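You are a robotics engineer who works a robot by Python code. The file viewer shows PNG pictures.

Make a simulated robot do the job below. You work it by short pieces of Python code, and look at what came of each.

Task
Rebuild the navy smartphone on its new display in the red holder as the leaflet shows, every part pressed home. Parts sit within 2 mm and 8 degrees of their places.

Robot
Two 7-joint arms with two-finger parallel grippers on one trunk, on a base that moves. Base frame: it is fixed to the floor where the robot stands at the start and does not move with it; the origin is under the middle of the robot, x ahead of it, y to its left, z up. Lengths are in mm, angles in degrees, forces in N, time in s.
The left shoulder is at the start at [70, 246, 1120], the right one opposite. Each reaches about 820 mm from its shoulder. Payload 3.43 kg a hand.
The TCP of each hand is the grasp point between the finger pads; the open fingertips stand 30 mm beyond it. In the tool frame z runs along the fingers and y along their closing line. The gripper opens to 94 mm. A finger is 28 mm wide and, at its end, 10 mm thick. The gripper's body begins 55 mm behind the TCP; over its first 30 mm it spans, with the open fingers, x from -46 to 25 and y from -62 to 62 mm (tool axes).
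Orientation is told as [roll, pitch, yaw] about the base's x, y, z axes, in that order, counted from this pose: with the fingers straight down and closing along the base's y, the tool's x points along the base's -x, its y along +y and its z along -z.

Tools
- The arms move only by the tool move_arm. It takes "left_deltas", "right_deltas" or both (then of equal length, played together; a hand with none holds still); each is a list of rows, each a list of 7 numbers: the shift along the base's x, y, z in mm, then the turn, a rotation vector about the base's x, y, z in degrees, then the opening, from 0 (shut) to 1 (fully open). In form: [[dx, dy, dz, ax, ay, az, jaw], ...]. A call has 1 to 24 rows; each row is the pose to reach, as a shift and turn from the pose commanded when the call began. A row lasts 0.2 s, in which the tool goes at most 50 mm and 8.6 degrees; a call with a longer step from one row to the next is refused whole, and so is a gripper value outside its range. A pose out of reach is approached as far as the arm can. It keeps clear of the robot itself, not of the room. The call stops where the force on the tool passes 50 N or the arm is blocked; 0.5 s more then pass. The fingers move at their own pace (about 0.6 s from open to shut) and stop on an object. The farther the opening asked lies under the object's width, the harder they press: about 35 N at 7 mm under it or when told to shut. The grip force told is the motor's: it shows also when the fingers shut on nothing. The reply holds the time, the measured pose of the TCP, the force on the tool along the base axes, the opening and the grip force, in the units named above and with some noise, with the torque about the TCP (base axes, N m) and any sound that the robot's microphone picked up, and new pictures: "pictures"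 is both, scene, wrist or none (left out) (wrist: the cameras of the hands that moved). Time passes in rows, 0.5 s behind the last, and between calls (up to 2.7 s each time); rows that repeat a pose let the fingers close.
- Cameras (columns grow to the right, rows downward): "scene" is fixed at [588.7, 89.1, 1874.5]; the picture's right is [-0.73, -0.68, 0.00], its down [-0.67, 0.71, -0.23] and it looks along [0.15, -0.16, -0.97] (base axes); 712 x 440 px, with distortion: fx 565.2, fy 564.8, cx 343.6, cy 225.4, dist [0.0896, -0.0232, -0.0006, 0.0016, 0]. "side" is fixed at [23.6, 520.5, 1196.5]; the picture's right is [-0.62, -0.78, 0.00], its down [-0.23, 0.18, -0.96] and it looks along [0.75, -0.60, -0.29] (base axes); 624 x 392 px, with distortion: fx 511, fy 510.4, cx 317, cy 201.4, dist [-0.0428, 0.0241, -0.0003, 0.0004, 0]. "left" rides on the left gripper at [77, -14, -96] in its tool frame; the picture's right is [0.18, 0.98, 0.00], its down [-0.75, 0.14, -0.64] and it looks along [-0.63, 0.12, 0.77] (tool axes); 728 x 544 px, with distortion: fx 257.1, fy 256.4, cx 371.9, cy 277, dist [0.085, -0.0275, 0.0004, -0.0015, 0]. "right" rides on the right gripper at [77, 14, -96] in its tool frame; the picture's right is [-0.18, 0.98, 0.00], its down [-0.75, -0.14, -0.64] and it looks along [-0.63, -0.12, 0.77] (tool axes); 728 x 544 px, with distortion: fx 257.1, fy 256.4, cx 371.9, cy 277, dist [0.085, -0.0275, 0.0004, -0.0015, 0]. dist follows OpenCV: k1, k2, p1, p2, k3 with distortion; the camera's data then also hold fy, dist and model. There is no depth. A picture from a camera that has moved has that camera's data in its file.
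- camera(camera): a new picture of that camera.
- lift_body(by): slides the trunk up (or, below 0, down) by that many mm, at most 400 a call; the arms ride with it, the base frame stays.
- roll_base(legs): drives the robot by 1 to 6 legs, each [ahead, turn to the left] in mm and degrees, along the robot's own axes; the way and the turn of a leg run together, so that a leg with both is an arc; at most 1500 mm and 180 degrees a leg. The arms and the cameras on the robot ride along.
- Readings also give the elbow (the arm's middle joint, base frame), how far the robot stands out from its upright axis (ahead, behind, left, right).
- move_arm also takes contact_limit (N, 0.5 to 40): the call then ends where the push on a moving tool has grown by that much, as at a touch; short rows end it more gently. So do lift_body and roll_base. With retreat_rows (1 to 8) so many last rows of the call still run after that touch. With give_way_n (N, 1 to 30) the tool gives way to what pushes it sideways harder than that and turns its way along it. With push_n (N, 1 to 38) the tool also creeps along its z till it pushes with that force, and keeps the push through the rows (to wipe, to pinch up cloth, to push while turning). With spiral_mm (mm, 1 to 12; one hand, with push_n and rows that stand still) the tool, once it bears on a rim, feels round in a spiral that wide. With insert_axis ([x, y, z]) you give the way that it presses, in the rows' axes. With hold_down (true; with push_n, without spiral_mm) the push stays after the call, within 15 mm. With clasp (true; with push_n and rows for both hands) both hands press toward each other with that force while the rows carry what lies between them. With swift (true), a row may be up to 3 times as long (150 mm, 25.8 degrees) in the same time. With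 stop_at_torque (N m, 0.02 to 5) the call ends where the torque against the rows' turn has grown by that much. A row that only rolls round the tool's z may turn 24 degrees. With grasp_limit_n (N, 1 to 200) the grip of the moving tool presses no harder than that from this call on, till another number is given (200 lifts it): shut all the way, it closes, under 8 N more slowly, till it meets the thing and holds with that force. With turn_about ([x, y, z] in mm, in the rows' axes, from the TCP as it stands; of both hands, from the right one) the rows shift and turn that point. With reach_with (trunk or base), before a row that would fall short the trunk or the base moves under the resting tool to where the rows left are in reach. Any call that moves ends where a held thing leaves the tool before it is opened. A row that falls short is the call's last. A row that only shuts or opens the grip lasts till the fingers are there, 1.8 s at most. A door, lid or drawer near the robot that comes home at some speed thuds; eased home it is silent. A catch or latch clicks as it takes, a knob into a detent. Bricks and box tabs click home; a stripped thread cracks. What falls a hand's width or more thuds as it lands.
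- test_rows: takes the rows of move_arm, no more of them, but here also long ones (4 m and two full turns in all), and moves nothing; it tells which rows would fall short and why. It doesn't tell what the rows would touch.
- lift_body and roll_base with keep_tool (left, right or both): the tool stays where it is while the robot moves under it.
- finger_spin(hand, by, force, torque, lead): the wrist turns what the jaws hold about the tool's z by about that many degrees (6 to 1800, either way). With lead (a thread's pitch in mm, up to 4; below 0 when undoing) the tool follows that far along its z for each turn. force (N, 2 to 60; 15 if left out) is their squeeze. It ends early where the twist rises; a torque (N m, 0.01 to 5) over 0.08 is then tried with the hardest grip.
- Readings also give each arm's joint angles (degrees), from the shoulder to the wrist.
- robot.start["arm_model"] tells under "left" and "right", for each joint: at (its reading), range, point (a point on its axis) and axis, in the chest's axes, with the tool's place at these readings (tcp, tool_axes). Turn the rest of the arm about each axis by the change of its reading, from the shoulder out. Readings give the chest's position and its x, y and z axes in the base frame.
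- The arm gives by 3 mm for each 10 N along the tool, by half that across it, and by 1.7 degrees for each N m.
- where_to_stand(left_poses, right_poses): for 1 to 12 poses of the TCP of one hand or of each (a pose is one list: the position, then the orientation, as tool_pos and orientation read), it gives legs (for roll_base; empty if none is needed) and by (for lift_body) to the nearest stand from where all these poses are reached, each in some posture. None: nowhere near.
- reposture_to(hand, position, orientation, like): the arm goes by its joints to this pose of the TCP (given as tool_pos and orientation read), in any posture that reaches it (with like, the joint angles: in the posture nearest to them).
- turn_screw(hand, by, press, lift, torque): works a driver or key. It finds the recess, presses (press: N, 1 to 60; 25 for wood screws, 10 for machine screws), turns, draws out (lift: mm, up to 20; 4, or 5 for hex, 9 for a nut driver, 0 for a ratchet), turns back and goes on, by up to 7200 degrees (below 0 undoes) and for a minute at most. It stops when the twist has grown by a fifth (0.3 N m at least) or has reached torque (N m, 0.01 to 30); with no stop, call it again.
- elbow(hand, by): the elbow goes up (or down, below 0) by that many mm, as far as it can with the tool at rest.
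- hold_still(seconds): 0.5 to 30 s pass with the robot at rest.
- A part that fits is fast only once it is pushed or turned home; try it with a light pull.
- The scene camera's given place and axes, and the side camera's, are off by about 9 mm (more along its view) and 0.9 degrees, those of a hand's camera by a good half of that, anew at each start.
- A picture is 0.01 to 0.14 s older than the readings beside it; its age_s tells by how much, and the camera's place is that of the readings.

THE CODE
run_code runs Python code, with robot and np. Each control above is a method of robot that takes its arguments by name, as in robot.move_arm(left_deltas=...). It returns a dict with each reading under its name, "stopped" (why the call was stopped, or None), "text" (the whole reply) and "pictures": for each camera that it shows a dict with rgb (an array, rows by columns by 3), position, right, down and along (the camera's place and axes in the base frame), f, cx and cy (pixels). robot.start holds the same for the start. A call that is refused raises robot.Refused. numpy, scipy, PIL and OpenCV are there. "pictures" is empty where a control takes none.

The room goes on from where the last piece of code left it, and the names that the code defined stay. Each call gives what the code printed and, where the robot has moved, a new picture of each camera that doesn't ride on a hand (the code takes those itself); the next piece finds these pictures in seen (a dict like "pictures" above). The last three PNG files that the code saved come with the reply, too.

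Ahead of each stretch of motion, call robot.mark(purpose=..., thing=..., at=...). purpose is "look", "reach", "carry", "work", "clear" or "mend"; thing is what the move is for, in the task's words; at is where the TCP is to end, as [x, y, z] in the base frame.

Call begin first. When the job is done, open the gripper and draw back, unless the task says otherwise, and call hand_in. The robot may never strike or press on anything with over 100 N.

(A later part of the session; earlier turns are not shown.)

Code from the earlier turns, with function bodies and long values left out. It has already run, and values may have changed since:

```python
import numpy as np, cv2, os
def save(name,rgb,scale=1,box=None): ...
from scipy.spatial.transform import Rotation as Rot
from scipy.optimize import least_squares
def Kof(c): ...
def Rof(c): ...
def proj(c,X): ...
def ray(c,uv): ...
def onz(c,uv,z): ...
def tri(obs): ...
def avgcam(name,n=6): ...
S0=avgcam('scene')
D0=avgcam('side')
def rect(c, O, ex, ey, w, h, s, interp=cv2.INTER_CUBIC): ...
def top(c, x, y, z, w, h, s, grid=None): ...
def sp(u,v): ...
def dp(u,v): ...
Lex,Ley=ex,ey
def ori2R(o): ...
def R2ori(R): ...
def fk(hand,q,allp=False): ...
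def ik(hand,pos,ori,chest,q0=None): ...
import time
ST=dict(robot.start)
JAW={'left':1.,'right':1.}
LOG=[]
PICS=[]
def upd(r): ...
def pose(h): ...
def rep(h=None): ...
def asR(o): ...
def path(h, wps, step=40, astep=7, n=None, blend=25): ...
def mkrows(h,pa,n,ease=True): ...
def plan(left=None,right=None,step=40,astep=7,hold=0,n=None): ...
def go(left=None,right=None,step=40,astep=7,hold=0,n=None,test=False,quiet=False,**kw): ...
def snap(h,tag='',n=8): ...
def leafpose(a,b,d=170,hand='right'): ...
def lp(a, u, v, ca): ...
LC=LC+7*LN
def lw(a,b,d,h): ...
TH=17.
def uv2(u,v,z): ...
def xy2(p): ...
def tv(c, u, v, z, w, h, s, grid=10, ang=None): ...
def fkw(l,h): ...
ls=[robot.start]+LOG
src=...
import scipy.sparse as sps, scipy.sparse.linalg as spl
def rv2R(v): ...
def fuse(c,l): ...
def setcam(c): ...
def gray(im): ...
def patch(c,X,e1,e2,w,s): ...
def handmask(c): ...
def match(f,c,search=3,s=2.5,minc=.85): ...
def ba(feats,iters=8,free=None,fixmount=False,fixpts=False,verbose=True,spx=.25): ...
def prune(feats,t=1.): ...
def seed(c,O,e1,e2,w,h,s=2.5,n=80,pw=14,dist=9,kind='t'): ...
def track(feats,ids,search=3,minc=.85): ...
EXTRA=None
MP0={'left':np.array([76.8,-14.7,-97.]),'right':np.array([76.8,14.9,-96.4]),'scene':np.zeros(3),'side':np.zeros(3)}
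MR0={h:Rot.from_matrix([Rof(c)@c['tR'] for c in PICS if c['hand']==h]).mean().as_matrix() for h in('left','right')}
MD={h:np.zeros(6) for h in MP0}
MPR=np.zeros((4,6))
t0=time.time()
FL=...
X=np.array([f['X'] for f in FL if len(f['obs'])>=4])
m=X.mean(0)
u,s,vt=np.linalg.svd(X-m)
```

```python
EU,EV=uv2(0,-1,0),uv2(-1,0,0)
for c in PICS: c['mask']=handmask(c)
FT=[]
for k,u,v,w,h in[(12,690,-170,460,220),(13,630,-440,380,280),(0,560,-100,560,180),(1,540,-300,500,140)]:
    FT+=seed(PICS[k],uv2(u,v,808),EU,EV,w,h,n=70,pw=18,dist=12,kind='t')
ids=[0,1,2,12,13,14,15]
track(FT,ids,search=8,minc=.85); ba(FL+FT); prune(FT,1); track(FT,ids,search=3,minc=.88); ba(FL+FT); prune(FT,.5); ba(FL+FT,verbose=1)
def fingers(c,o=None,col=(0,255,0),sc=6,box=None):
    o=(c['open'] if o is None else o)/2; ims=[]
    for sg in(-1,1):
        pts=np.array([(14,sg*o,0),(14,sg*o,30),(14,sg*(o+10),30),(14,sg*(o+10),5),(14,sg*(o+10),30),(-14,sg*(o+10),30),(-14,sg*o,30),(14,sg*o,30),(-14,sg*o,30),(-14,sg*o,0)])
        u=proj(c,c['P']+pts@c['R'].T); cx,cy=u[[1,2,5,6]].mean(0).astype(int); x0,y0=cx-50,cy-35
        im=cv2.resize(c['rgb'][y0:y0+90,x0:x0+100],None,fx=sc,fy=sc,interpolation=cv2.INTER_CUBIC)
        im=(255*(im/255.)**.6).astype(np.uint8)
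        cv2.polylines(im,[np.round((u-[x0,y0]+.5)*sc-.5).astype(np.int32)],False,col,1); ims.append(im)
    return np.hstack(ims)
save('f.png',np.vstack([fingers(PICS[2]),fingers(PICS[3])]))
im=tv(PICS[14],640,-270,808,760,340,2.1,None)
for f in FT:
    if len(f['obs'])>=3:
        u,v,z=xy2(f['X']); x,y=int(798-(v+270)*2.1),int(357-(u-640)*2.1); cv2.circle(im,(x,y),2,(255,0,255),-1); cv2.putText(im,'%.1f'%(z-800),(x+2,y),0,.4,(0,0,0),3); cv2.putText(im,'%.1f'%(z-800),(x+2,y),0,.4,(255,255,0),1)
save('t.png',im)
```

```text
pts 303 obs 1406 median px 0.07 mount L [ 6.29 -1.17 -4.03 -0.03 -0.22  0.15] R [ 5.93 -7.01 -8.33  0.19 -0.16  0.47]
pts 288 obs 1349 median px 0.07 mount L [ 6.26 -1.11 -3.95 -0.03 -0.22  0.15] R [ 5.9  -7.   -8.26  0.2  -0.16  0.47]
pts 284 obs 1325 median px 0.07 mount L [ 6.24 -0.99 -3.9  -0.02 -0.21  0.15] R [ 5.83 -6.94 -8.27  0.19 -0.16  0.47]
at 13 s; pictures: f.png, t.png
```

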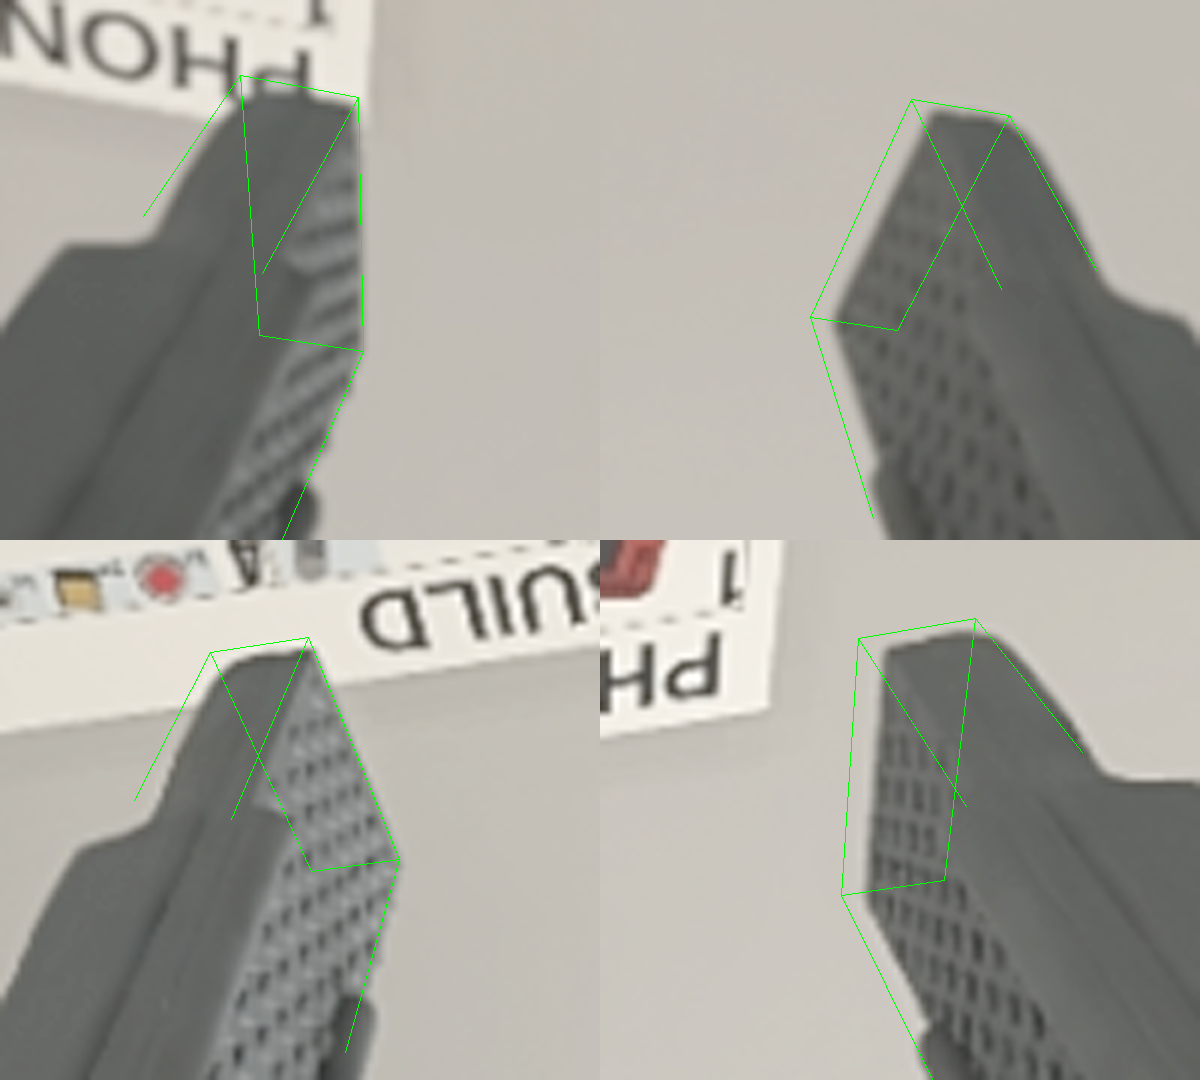

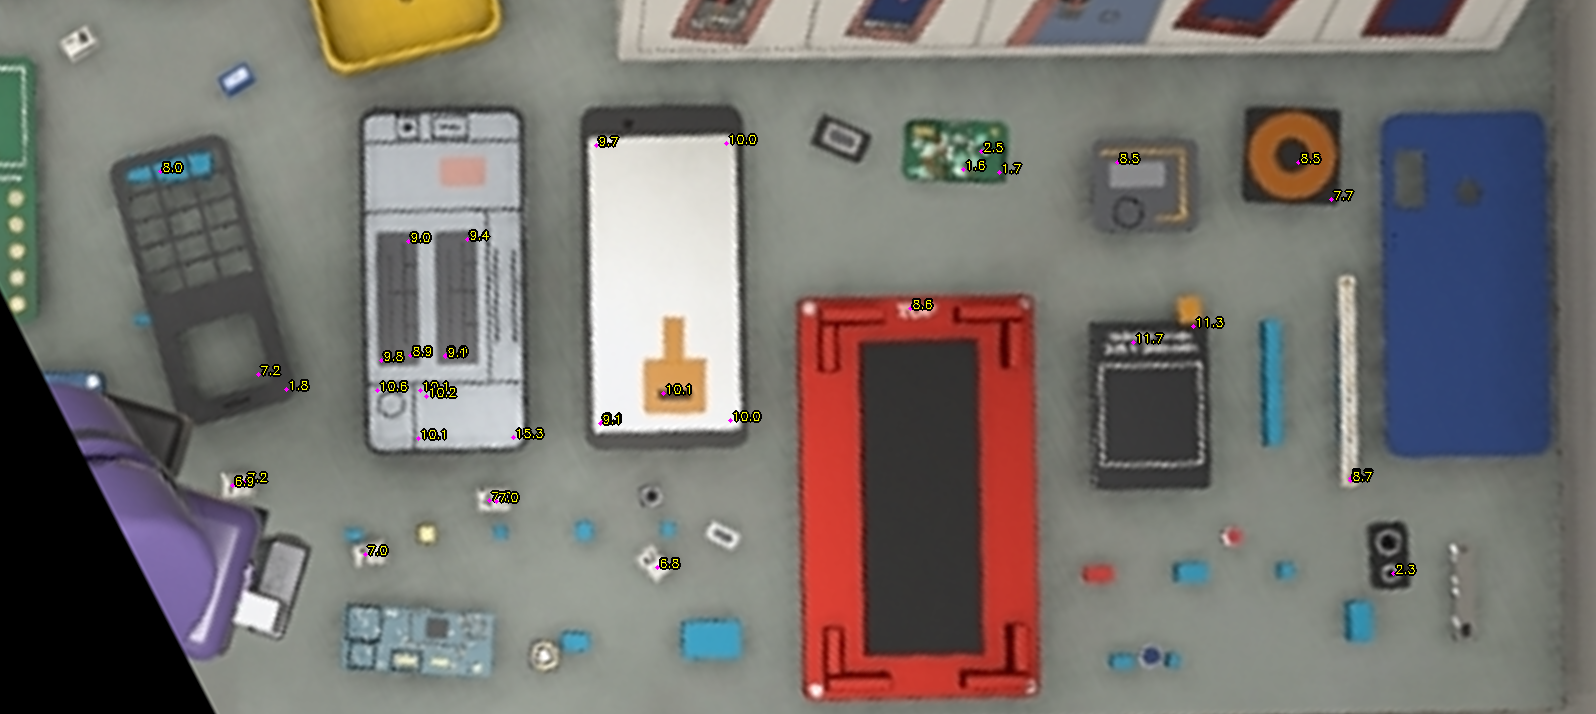

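```python
def toolview(c,z=30,w=130,h=50,s=10,x0=0,y0=0,grid=5,gam=.7):
    # up = -tool x, left = +tool y (same as table view for a hand pointing down at yaw 17)
    im=rect(c,c['P']+c['R']@[x0,y0,z],-c['R'][:,1],c['R'][:,0],w,h,s); im=(255*(im/255.)**gam).astype(np.uint8); H,W=im.shape[:2]
    if grid:
        for gy in np.arange(np.ceil((y0-w/2)/grid)*grid,y0+w/2,grid):
            x=int(round(W/2-(gy-y0)*s-.5)); cv2.putText(im,'%d'%gy,(x-8,12),0,.36,(255,255,0),1)
            for gx in np.arange(np.ceil((x0-h/2)/grid)*grid,x0+h/2,grid):
                y=int(round(H/2+(gx-x0)*s-.5)); cv2.circle(im,(x,y),1,(255,0,255) if gx and gy else (0,255,0),-1)
        for gx in np.arange(np.ceil((x0-h/2)/grid)*grid,x0+h/2,grid):
            cv2.putText(im,'%d'%gx,(2,int(H/2+(gx-x0)*s+4)),0,.36,(255,255,0),1)
    return im
def prof(c,A,B,wvec,n=201,m=15):
    t=np.linspace(0,1,n); X=A+(B-A)*t[None,:,None]+np.linspace(-.5,.5,m)[:,None,None]*wvec
    p=proj(c,X.reshape(-1,3)).reshape(m,n,2).astype(np.float32)
    return t*np.linalg.norm(B-A),cv2.remap(c['rgb'].astype(np.float32),p[...,0],p[...,1],cv2.INTER_CUBIC).mean(0)
def edge(c,X,d,wvec,r=2.5,sign=0):
    # strongest edge along unit d near X: offset along d and its strength
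    d=np.array(d,float); t,I=prof(c,X-r*d,X+r*d,np.array(wvec,float),n=int(r*40)+1)
    from scipy.ndimage import gaussian_filter1d as gf
    G=gf(I,5,axis=0,order=1,mode='nearest'); g=np.linalg.norm(G,axis=1)
    if sign: g=g*(np.sign(G.sum(1))==sign)
    k=g.argmax(); lo=k;hi=k
    while lo>0 and g[lo]>.5*g[k]: lo-=1
    while hi<len(g)-1 and g[hi]>.5*g[k]: hi+=1
    wgt=np.clip(g[lo:hi+1]-.5*g[k],0,None)
    return (t[lo:hi+1]@wgt)/max(wgt.sum(),1e-9)-r,g[k]*20
for k in(2,3,4,5,8,9):
    c=PICS[k]; R=c['R']; o=[]
    for sg in(1,-1):
        ys=[sg*47+edge(c,c['P']+R@[x,sg*47,30],R[:,1],R[:,0]*4,r=4,sign=-sg)[0] for x in(-9,0,9)]
        xs=14+edge(c,c['P']+R@[14,sg*51,30],R[:,0],R[:,1]*2,r=4,sign=1)[0]
        o+=[np.round(ys,2),round(xs,2)]
    print(k,c['hand'],o,'mid %.2f width %.2f'%((np.mean(o[0])+np.mean(o[2]))/2,np.mean(o[0])-np.mean(o[2])))
save('f.png',np.vstack([toolview(PICS[2],s=11),toolview(PICS[3],s=11)]))
```

```text
2 left [array([49.25, 49.3 , 49.34]), np.float64(13.38), array([-46.9 , -46.84, -47.01]), np.float64(13.34)] mid 1.19 width 96.21
3 right [array([49.42, 49.44, 49.42]), np.float64(12.76), array([-47.03, -46.94, -46.97]), np.float64(12.97)] mid 1.22 width 96.41
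4 left [array([49.23, 49.29, 49.35]), np.float64(15.96), array([-46.89, -46.84, -46.89]), np.float64(13.39)] mid 1.21 width 96.16
5 right [array([49.42, 49.45, 49.43]), np.float64(12.76), array([-46.98, -46.92, -46.95]), np.float64(12.98)] mid 1.24 width 96.38
8 left [array([49.54, 49.35, 49.33]), np.float64(15.28), array([-46.93, -46.88, -46.93]), np.float64(16.89)] mid 1.25 width 96.32
9 right [array([49.41, 49.45, 49.42]), np.float64(12.75), array([-44.13, -47.06, -46.99]), np.float64(13.01)] mid 1.68 width 95.49
at 13 s; pictures: f.png
```

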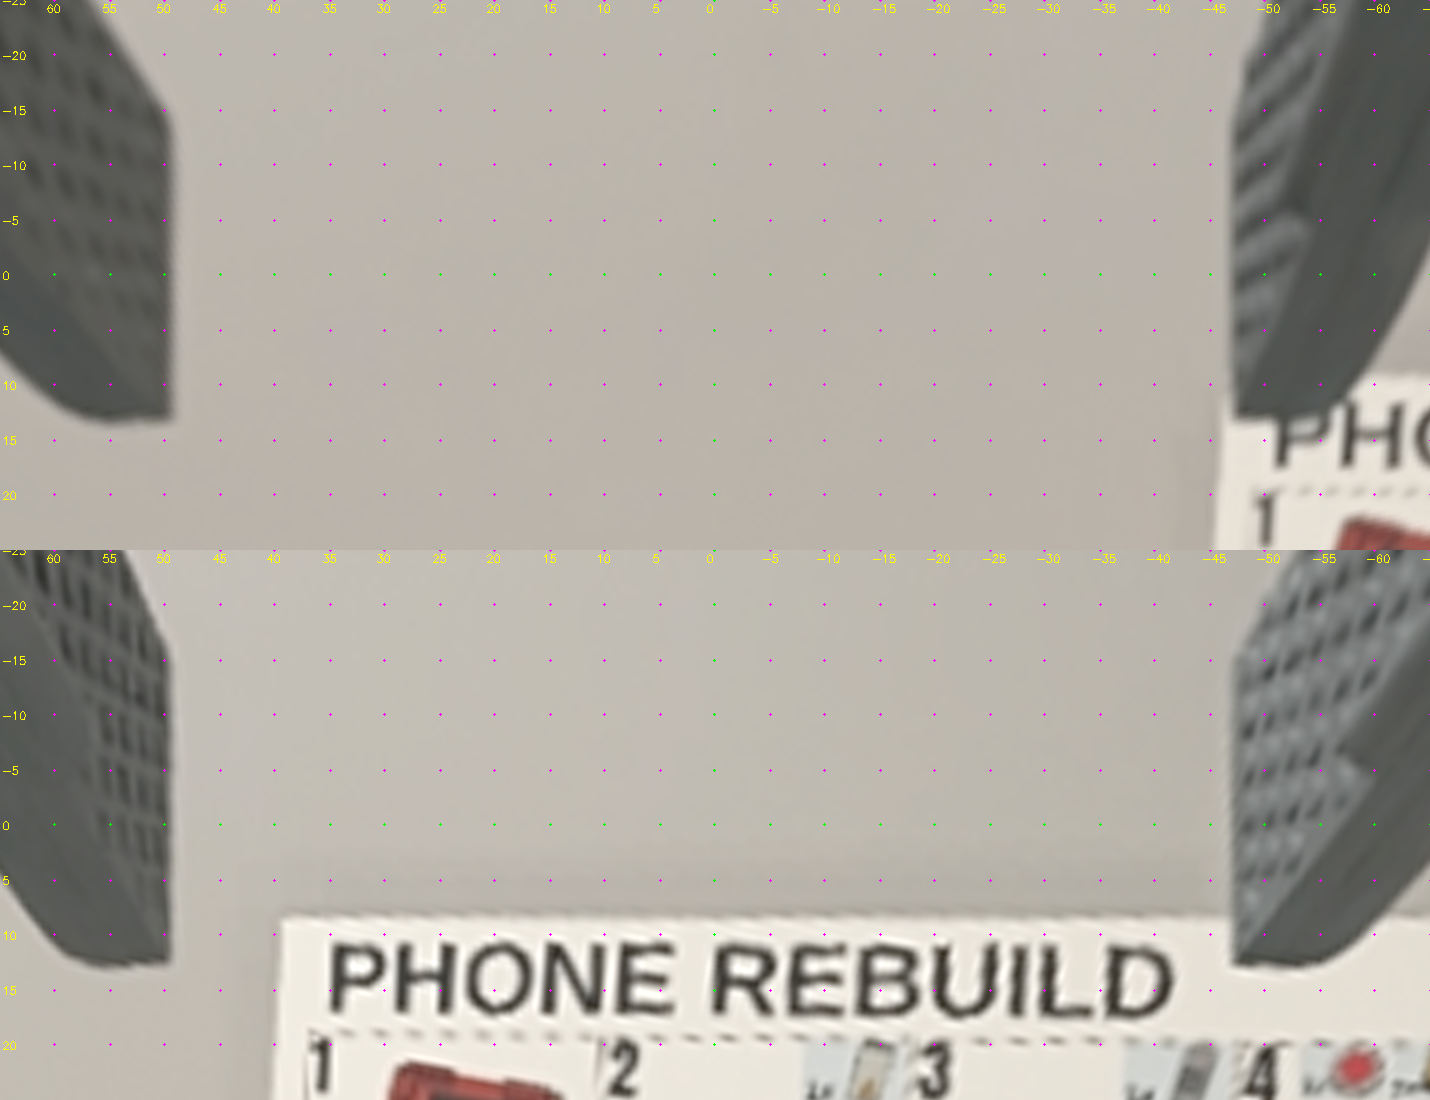

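```python
src=src.replace("msig=np.array([[5,5,5,.6,.6,.6]]*2+[[1e-4]*6]*2)","msig=MSIG"); exec(src)
MSIG=np.array([[5,.1,5,.6,.6,.6]]*2+[[1e-4]*6]*2); MPR[0,1]=-2.2; MPR[1,1]=-8.16
ba(FL+FT)
def tipcheck(c,o=None):
    R=c['R']; o=(c['open'] if o is None else o)/2+1; y=[np.median([sg*o+edge(c,c['P']+R@[x,sg*o,30],R[:,1],R[:,0]*4,r=3,sign=-sg)[0] for x in(-9,0,9)]) for sg in(1,-1)]
    return np.round([np.mean(y),y[0]-y[1]],2)
print(tipcheck(PICS[2]),tipcheck(PICS[3]))
save('t.png',np.hstack([tv(PICS[k],577,-322,812,140,220,3.6,10) for k in(12,13,1)]))
save('s.png',np.hstack([tv(PICS[k],577,-322,812,140,220,3.6,10) for k in(0,14,15)]))
```

```text
pts 284 obs 1325 median px 0.07 mount L [ 6.16 -2.2  -4.02 -0.02 -0.21  0.15] R [ 5.75 -8.16 -8.39  0.19 -0.17  0.47]
[ 0.03 96.3 ] [ 0.01 96.48]
at 13 s; pictures: t.png, s.png
```

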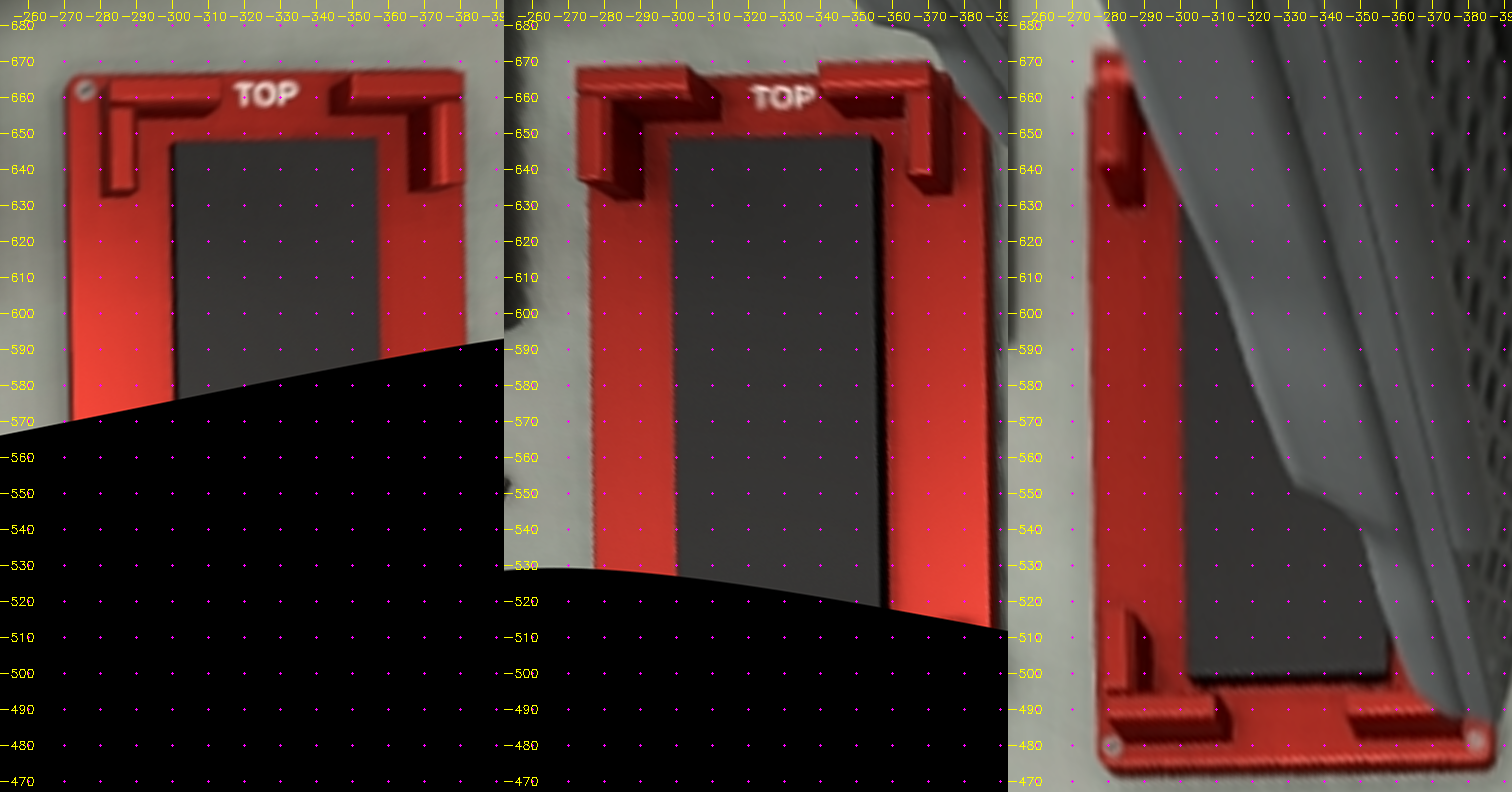

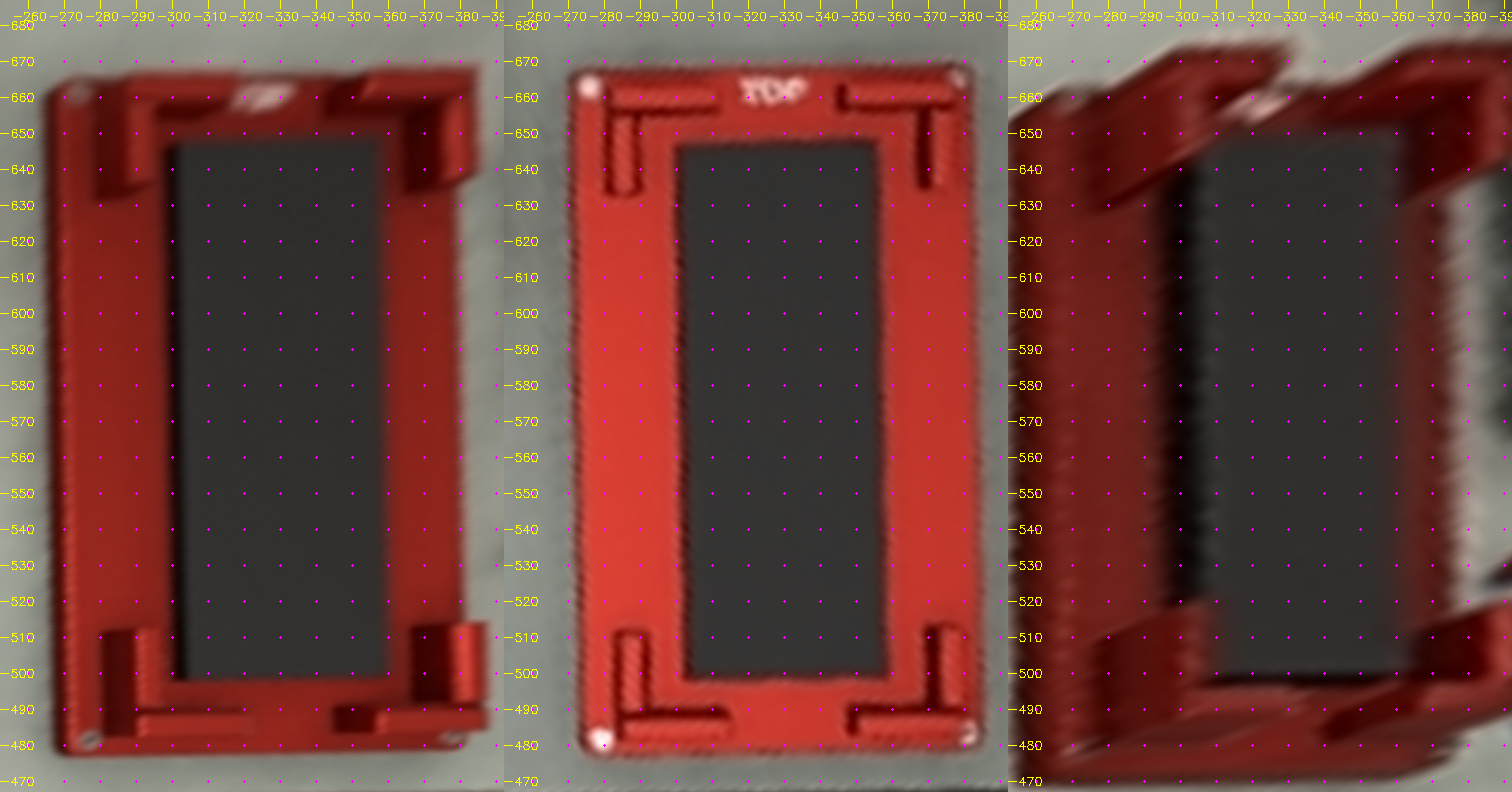

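```python
def fitrect(spec,x0,r=2.,free=(0,1,2,3,4,5),ns=7,iters=4,verbose=True,world=False,tw=2.,show=None):
    # x = [u,v,yaw(rel TH),halfL,halfW,z]; spec: list of (cam, side, lo, hi, sign); lo/hi in mm along the edge
    x=np.array(x0,float); free=list(free)
    def geo(x,side,t):
        a=np.radians(TH+x[2]); e1=np.array([np.cos(a),np.sin(a),0]); e2=np.array([-e1[1],e1[0],0]); C=uv2(x[0],x[1],x[5])
        n,tt,hh={'T':(e1,e2,x[3]),'B':(-e1,e2,x[3]),'L':(e2,e1,x[4]),'R':(-e2,e1,x[4])}[side]
        return C+n*hh+tt*t,n,tt
    for it in range(iters):
        ob=[]
        for c,side,lo,hi,sg in spec:
            c=PICS[c] if isinstance(c,(int,np.integer)) else c
            for t in np.linspace(lo,hi,ns):
                X,n,tt=geo(x,side,t); u=proj(c,X)[0]
                if not(3<u[0]<c['rgb'].shape[1]-4 and 3<u[1]<c['rgb'].shape[0]-4): continue
                rr=r if it<2 else min(r,1.2)
                if c['hand'] in('scene','side'): rr=max(rr,3)
                o,g=edge(c,X,n,tt*tw,rr,sg)
                if g>1: ob.append((c,side,t,ray(c,proj(c,X+o*n))[0],.4 if c['hand'] in('scene','side') else 1))
        def f(p):
            y=x.copy(); y[free]=p; out=[]
            for c,side,t,d,w in ob:
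                X,n,tt=geo(y,side,t); Y=c['position']+d*(y[5]-c['position'][2])/d[2]; out.append((Y-X)@n*w)
            return np.r_[out,(p-x[free])*.01]
        s=least_squares(f,x[free],loss='soft_l1',f_scale=.15); x[free]=s.x
    if verbose:
        d={}
        for (c,side,t,_,w),e in zip(ob,s.fun): d.setdefault((c['id'],side),[]).append(e/w)
        print('u %.2f v %.2f yaw %.2f L %.2f W %.2f z %.2f'%(x[0],x[1],x[2],2*x[3],2*x[4],x[5]),'|',' '.join('%d%s %.2f~%.2f'%(k[0],k[1],np.median(v),np.std(v)) for k,v in d.items()))
    return x
pad=fitrect([(12,'R',25,55,1),(12,'T',-22,22,1),(13,'L',-40,55,1),(13,'T',-22,22,1),(0,'R',-55,50,1),(0,'T',-20,20,1),(1,'L',-55,20,1),(14,'L',-55,55,1),(14,'R',-55,55,1),(14,'T',-20,20,1),(14,'B',-20,20,1),(0,'B',-20,20,1)],[573.5,-329,.8,75,28,811],r=2)
pad2=fitrect([(12,'R',25,55,1),(12,'L',20,55,-1),(13,'L',-40,55,1),(13,'R',-40,55,-1),(12,'T',-22,22,1),(13,'T',-22,22,1),(0,'B',-20,20,1),(1,'B',-20,10,-1)],pad,r=1.2)
save('t.png',np.hstack([tv(PICS[12],680,-150,810,190,180,6,10),tv(PICS[13],680,-210,810,80,180,6,10)]))
```

```text
u 573.08 v -328.81 yaw 0.99 L 149.76 W 56.51 z 813.63 | 12R 0.03~0.03 12T -0.09~0.07 13L 0.12~0.07 13T 0.17~0.08 0R -0.05~0.01 0T -0.05~0.08 1L -0.19~0.09 14L 0.41~0.16 14R 0.04~0.26 14T -0.01~0.32 14B -0.14~0.22 0B -0.02~0.05
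u 572.95 v -328.87 yaw 0.94 L 149.57 W 55.67 z 814.38 | 12R -0.05~0.03 12L -0.02~0.03 13L 0.02~0.06 13R 0.04~0.06 12T -0.04~0.07 13T 0.05~0.08 0B -0.02~0.05 1B -0.00~0.08
at 13 s; pictures: t.png
```

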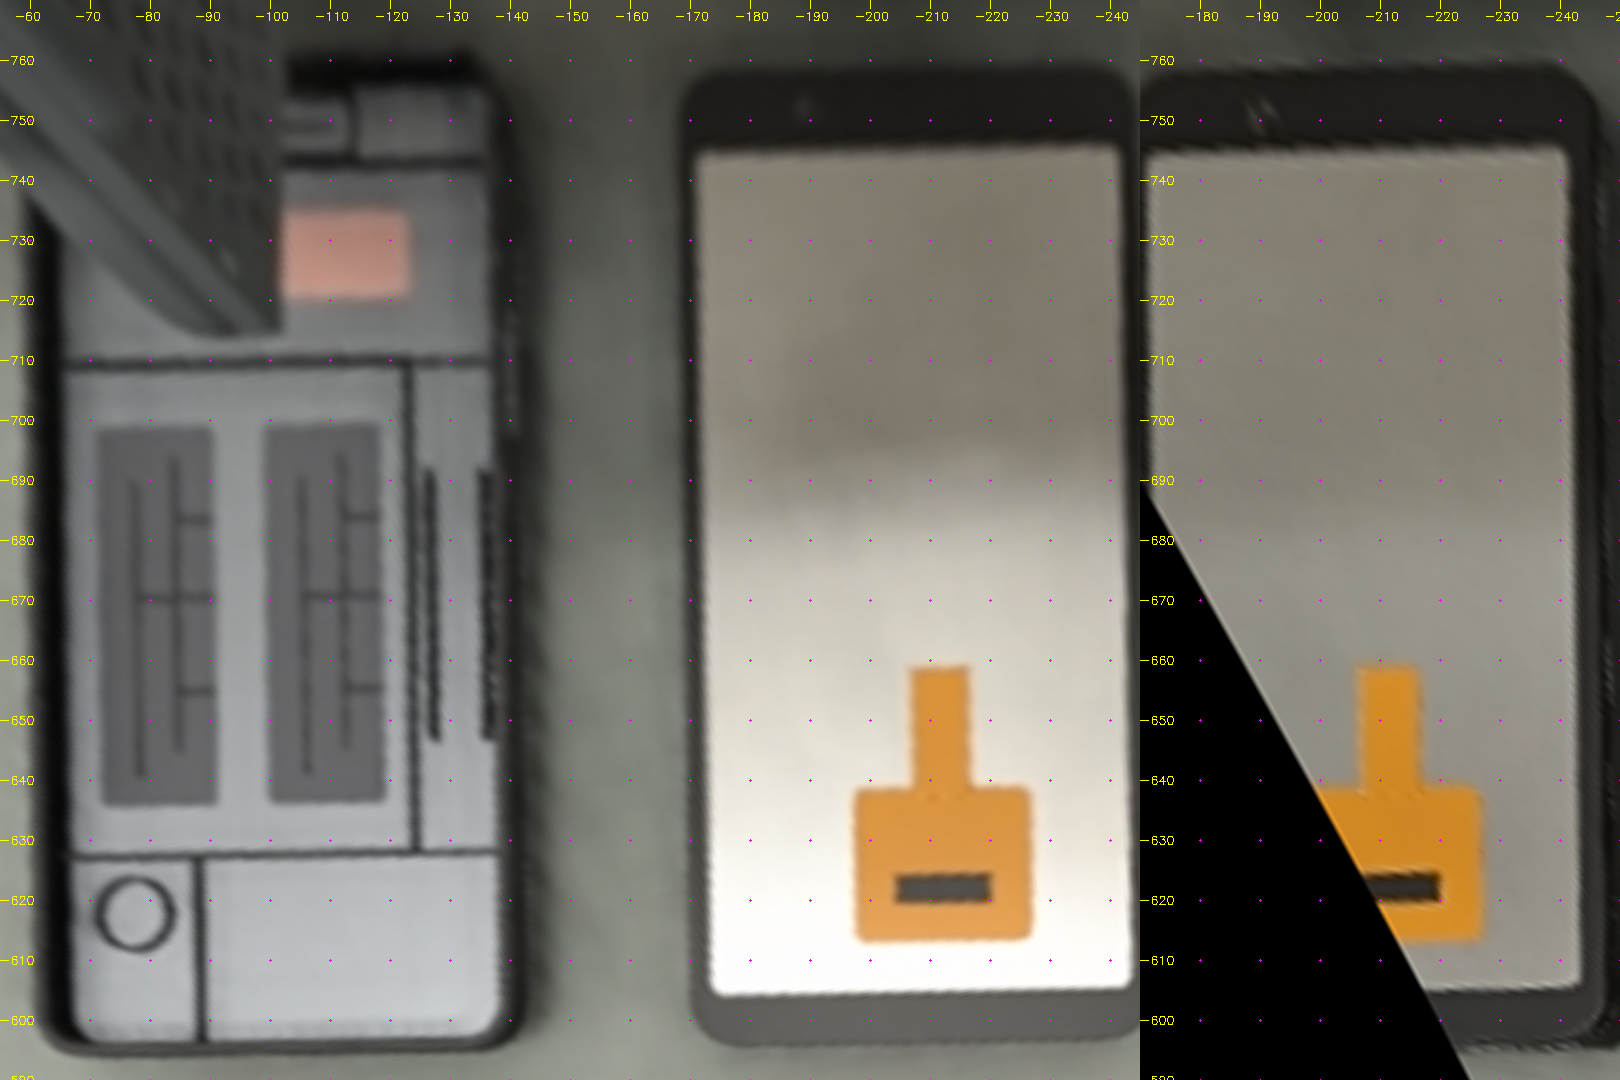

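```python
ORG=uv2(573.0,-328.85,0); TH=17.96
def uv2(u,v,z): c,s=np.cos(np.radians(TH)),np.sin(np.radians(TH)); return np.array([c*u-s*v,s*u+c*v,z])+ORG
def xy2(p):
    c,s=np.cos(np.radians(TH)),np.sin(np.radians(TH)); p=np.array(p,float)-ORG
    return np.stack([c*p[...,0]+s*p[...,1],-s*p[...,0]+c*p[...,1],p[...,2]],-1)
EU,EV=uv2(0,-1,0)-ORG,uv2(-1,0,0)-ORG
def tv(c,u,v,z,w,h,s,grid=10,gam=.8,lab=True):
    c=PICS[c] if isinstance(c,(int,np.integer)) else c
    im=rect(c,uv2(u,v,z),EU,EV,w,h,s); im=(255*(im/255.)**gam).astype(np.uint8); H,W=im.shape[:2]
    if grid:
        for gv in np.arange(np.ceil((v-w/2)/grid)*grid,v+w/2,grid):
            x=int(round(W/2-(gv-v)*s-.5)); cv2.line(im,(x,0),(x,6),(255,255,0),1); cv2.putText(im,'%d'%gv,(x-12,18),0,.38,(255,255,0),1)
            for gu in np.arange(np.ceil((u-h/2)/grid)*grid,u+h/2,grid):
                y=int(round(H/2-(gu-u)*s-.5)); cv2.circle(im,(x,y),1,(255,0,255),-1)
        for gu in np.arange(np.ceil((u-h/2)/grid)*grid,u+h/2,grid):
            y=int(round(H/2-(gu-u)*s-.5)); cv2.line(im,(0,y),(6,y),(255,255,0),1); cv2.putText(im,'%d'%gu,(8,y+4),0,.38,(255,255,0),1)
    if lab: cv2.putText(im,'#%d z%.1f'%(c['id'],z),(W-100,H-6),0,.45,(0,255,0),1)
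    return im
print(ORG,[xy2(PICS[k]['position']) for k in(0,1,12,13)])
dplate=fitrect([(12,'L',-60,60,-1),(12,'R',-60,60,-1),(12,'T',-28,28,-1),(12,'B',-28,28,-1),(13,'L',-10,60,-1),(13,'R',-60,60,-1),(13,'T',-28,28,-1),(13,'B',-28,-15,-1)],[104.5,119.5,0,70.5,35,810])
disp=fitrect([(12,'L',-60,60,1),(12,'R',-60,60,1),(12,'T',-25,25,1),(12,'B',-25,25,1),(13,'L',0,60,1),(13,'T',-25,25,1)],[106.5,119.5,0,81,38,809.5],r=1.5,free=(0,1,2,3,4))
fr=fitrect([(12,'L',-65,20,1),(12,'B',-25,25,1),(0,'B',-25,25,1),(0,'L',-65,65,1),(0,'T',-25,25,1),(14,'T',-25,25,1),(14,'L',-65,65,1),(14,'R',-65,65,1),(14,'B',-25,25,1)],[108,225,0,81,39,815],r=2.5,free=(0,1,2,3,4))
save('t.png',np.hstack([tv(k,108,170,810,220,190,3.6,10) for k in(12,0)]))
save('s.png',D0['rgb'],9,(205,235,400,320))
```

```text
[ 644.11 -146.95    0.  ] [array([ -85.97,  348.75, 1180.  ]), array([-284.9 , -102.36, 1145.63]), array([  14.54,  106.88, 1052.48]), array([ -58.32, -153.21, 1054.43])]
u 103.81 v 119.69 yaw -0.05 L 140.12 W 70.27 z 810.13 | 12L -0.01~0.10 12R -0.01~0.09 12T 0.04~0.07 12B 0.01~0.07 13L 0.00~0.07 13R -0.00~0.07 13T -0.05~0.11 13B 0.01~0.07
u 106.60 v 119.66 yaw 0.04 L 163.52 W 77.26 z 809.50 | 12L -0.07~0.19 12R 0.01~0.21 12T -0.03~0.08 12B 0.01~0.04 13L 0.06~0.07 13T 0.08~0.22
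u 106.16 v 224.89 yaw 0.20 L 164.18 W 79.22 z 815.00 | 12L -0.10~0.10 12B -0.51~0.09 0B 0.59~0.05 0L 0.36~0.15 0T -0.05~0.08 14T 0.54~0.20 14L -0.66~0.24 14R -0.04~0.28 14B 0.02~0.13
at 13 s; pictures: t.png, s.png
```

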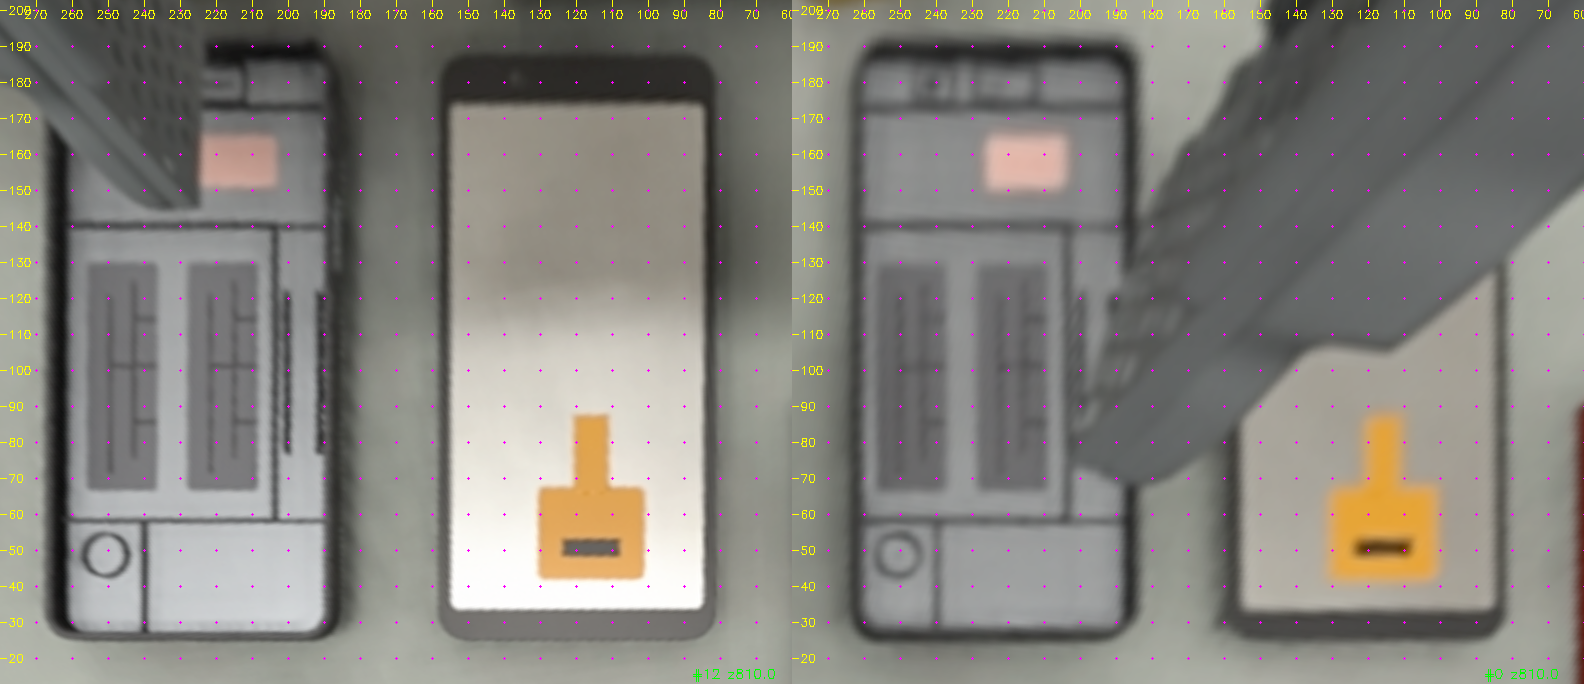

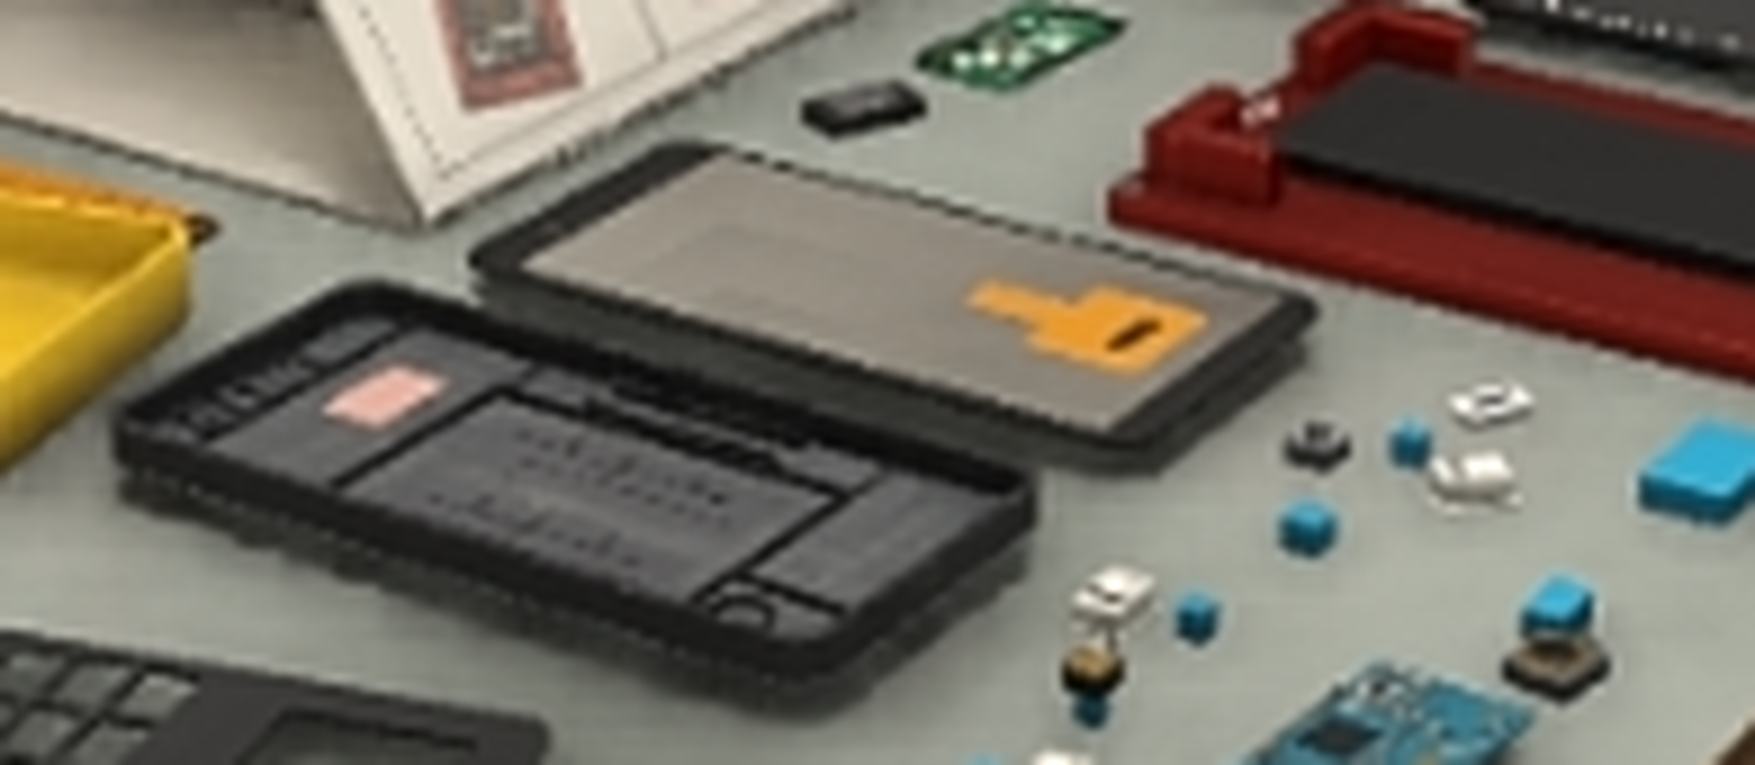

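```python
EST={'left':(PICS[12]['P'].copy(),PICS[12]['R'].copy()),'right':(PICS[13]['P'].copy(),PICS[13]['R'].copy())}
def pose(h): return EST[h][0].copy(),EST[h][1].copy()
def fused(h):
    p,T=fkw(ST,h); p2=np.array(ST[h+'_tool_pos']); T2=ori2R(ST[h+'_orientation'])
    return .75*p+.25*p2,Rot.from_matrix([T,T2]).mean([.55,.45]).as_matrix()
def tori(R): o=R2ori(Rot.from_euler('z',-TH,degrees=True).as_matrix()@R); return o
def O(yaw=0,pitch=0,roll=0): return ori2R([roll,pitch,TH+yaw])
def where(h): p,R=pose(h); return 'tip %s ori %s'%(xy2(p+R@[0,0,30]),tori(R))
def rep(h=None):
    for a in ([h] if h else ['left','right']):
        p,R=fused(a)
        print(a,where(a),'| read tip',xy2(p+R@[0,0,30]),'F',xy2(np.array(ST[a+'_contact_force'])+ORG).round(1),'T',xy2(np.array(ST[a+'_ft_torque'])+ORG),'open',ST[a+'_opening'],'grip',ST[a+'_grip_force'],'q',np.round(ST[a+'_joint angles']).astype(int).tolist(),'elb',np.round(xy2(ST[a+'_elbow'])).astype(int).tolist())
    known=('time_s','left_','right_','trunk travel','robot x','stands out','chest ')
    print('  t',ST['time_s'],'stopped:',ST['stopped'],'chest z',ST['chest position'][2],[l for l in ST['text'].split('\n') if not l.startswith(known)])
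def doit(rows,quiet=False,**kw):
    r=upd(robot.move_arm(**rows,**kw))
    for k,v in rows.items():
        h=k[:-7]; JAW[h]=v[-1][6]; p,R=EST[h]; d=np.array(v[-1]); pp,Rp=p+d[:3],rv2R(d[3:6])@R; pf,Rf=fused(h)
        if r['stopped'] or 'push_n' in kw or np.linalg.norm(pp-pf)>1.6: g=1.
        else: s=.1+.003*np.linalg.norm(d[:3])+.01*np.linalg.norm(d[3:6]); g=s*s/(s*s+.35**2)
        EST[h]=(pp+g*(pf-pp),Rot.from_matrix([Rp,Rf]).mean([1.001-g,g]).as_matrix())
        if not quiet: rep(h)
    return r
def go(left=None,right=None,step=40,astep=7,hold=0,n=None,test=False,quiet=False,**kw):
    rows=plan(left,right,step,astep,hold,n)
    if test: print({k:len(v) for k,v in rows.items()},robot.test_rows(**rows)['text']); return
    return doit(rows,quiet,**kw)
def W(u,v,z,R=None,jaw=None,off=(0,0,30)):
    # waypoint that puts the tool point `off` (default: middle of the fingertips) at table (u,v,z); jaw in mm
    R=O() if R is None else R
    return (uv2(u,v,z)-R@np.array(off,float),R,None if jaw is None else min(1,jaw/94.))
def mv(h,wps,**kw): return go(**{h:wps},**kw)
def mark(purpose,thing,w): robot.mark(purpose=purpose,thing=thing,at=np.round(w[0],1).tolist())
def snap(h,tag='',n=10,loc=True):
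    c=avgcam(h,n); c['hand']=h; c['tag']=tag; c['open']=ST[h+'_opening']; c['id']=len(PICS); c['raw']={k:np.array(c[k]) for k in('position','right','down','along')}
    fuse(c,ST); setcam(c); c['mask']=handmask(c); PICS.append(c); k=c['id']; prev=pose(h)
    if loc:
        fs=[f for f in FL+FT if len(f['obs'])>=3 and not f.get('dead')]
        track(fs,[k],search=2.5,minc=.88); m=sum(k in f['obs'] for f in fs)
        if m>=3:
            ba(fs,iters=5,free=[k],fixmount=True,fixpts=True,verbose=False)
            e=[f['err'][k] for f in fs if k in f['obs']]
            for f in fs:
                if k in f['obs'] and f['err'][k]>.8: f['obs'].pop(k)
            print('pic',k,h,tag,'feat',m,'med %.2f'%np.median(e),'d',c['d'],'vs est',xy2(c['P']-prev[0]+ORG))
        else: print('pic',k,'few features',m)
        EST[h]=(c['P'].copy(),c['R'].copy()); print('  ',where(h))
    return c
w=W(106.6,119.7,835); mark('reach','display',W(106.6,119.7,803))
mv('left',[w]); c=snap('left','above display')
print(tipcheck(c))
fitrect([(c,'L',-60,0,-1),(c,'R',-60,0,-1),(c,'T',-28,28,-1),(c,'B',-28,28,-1)],dplate,free=(0,1,2,5))
save('t.png',tv(c,106,150,810,260,190,5,10))
```

```text
left tip [106.85 119.59 834.83] ori [ 0.11  0.11 -0.08] | read tip [107.08 119.49 834.68] F [0.4 0.1 0.6] T [0.02 0.   0.  ] open 93.8 grip 0.1 q [119, 22, 48, 108, -52, -65, 113] elb [111, 399, 1241]
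  t 14.4 stopped: None chest z 1121.3 ["left joints allow a turn about the tool's z of: [310.0, -110.0]"]
pic 16 left above display feat 35 med 0.13 d [ 0.07  0.66  0.05  0.01  0.02 -0.01] vs est [0.33 0.62 0.2 ]
   tip [107.12 120.28 835.03] ori [ 0.25  0.23 -0.13]
[ 0.11 95.72]
u 103.97 v 119.80 yaw 0.11 L 140.12 W 70.27 z 809.91 | 16L -0.09~0.05 16R -0.09~0.05 16T 0.04~0.06 16B 0.03~0.03
at 14 s; pictures: scene, side, t.png
```

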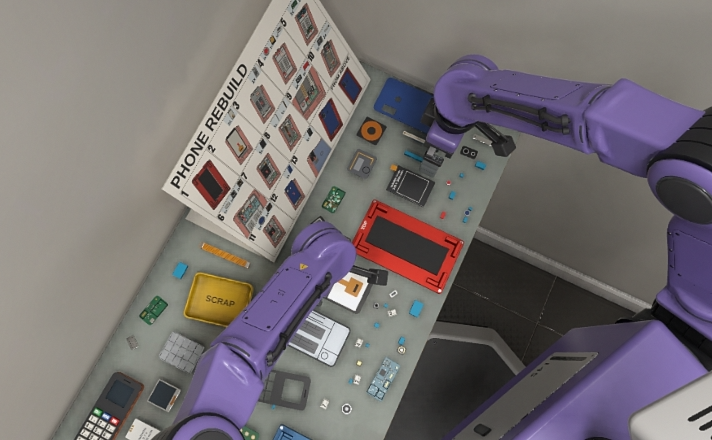

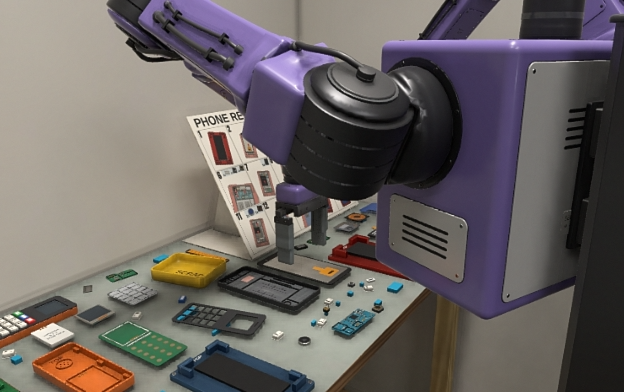

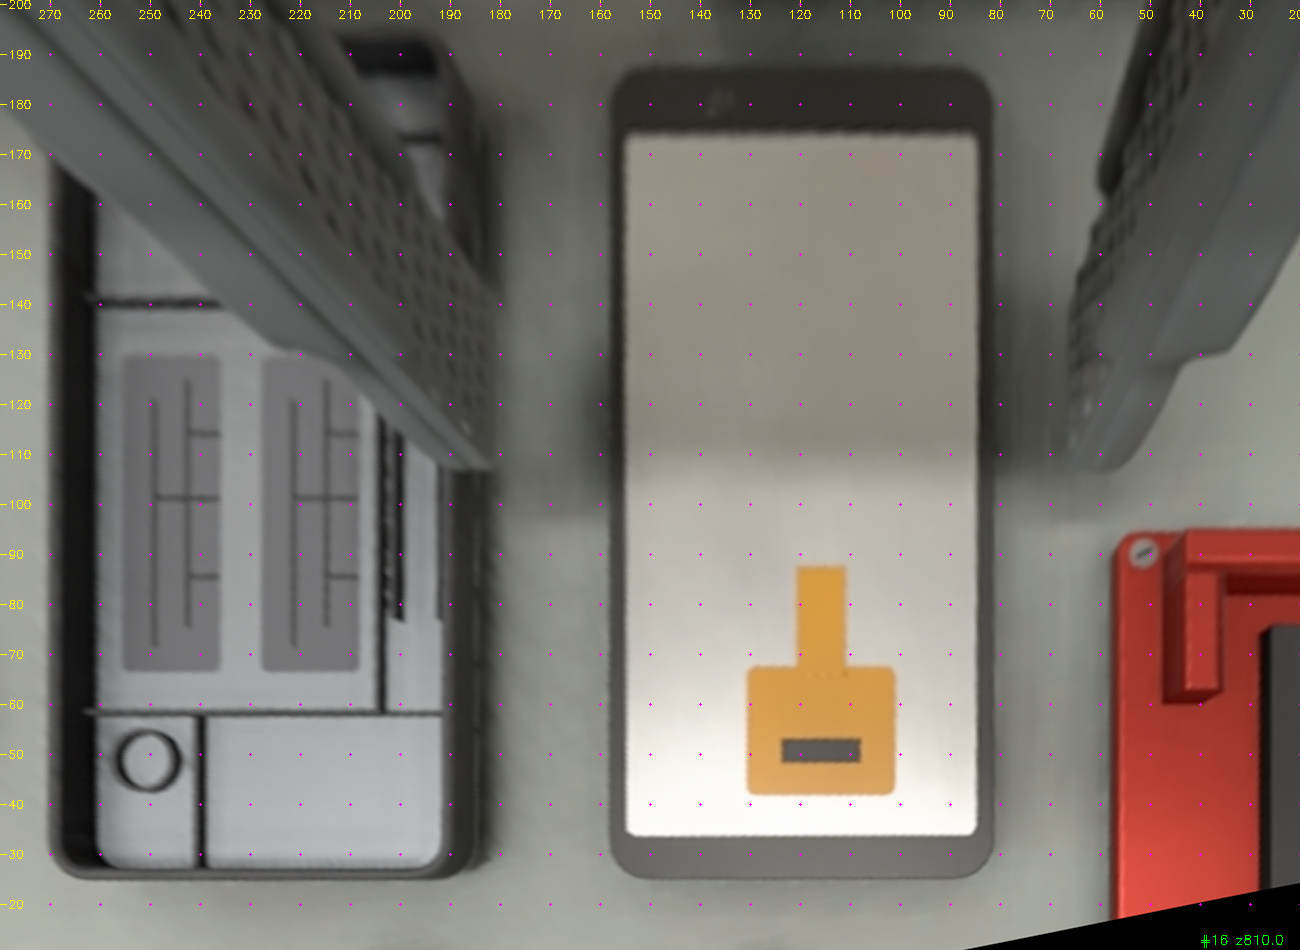

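```python
w=W(106.7,119.8,802.5,jaw=86); mark('reach','display',w)
mv('left',[w],step=15)
def grip(h,mm,n=1,**kw):
    rows={h+'_deltas':[[0,0,0,0,0,0,float(min(1,mm/94.))]]*n}; return doit(rows,**kw)
grip('left',0,grasp_limit_n=20)
c=snap('left','display gripped')
fitrect([(c,'L',-60,-25,-1),(c,'R',-60,-25,-1),(c,'T',-28,28,-1),(c,'B',-28,28,-1)],dplate,free=(0,1,2,5))
save('t.png',tv(c,106,120,810,160,190,5,10))
```

```text
left tip [105.57 120.39 801.58] ori [-0.19  0.03  0.05] | read tip [105.57 120.39 801.58] F [-0.2  0.6  0. ] T [ 0.02 -0.01  0.01] open 85.6 grip 0.1 q [115, 20, 46, 107, -57, -61, 114] elb [115, 394, 1224]
  t 16.0 stopped: None chest z 1119.0 ["left joints allow a turn about the tool's z of: [300.0, -110.0]"]
left tip [105.57 120.39 801.55] ori [-0.19  0.03  0.05] | read tip [105.52 120.39 801.22] F [-0.1 -0.3  0.1] T [0.   0.   0.01] open 76.7 grip 20.4 q [115, 20, 46, 107, -57, -61, 114] elb [111, 391, 1223]
  t 17.0 stopped: None chest z 1119.0 ["left joints allow a turn about the tool's z of: [300.0, -110.0]"]
pic 17 left display gripped feat 25 med 0.33 d [ 0.82 -0.03  0.68 -0.04 -0.   -0.07] vs est [ 1.   -0.69  0.77]
   tip [106.56 119.69 802.32] ori [-0.22  0.06 -0.02]
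u 104.02 v 119.72 yaw 0.30 L 140.12 W 70.27 z 810.03 | 17L -0.15~0.05 17R -0.19~0.08 17T 0.07~0.10 17B 0.05~0.04
at 17 s; pictures: scene, side, t.png
```

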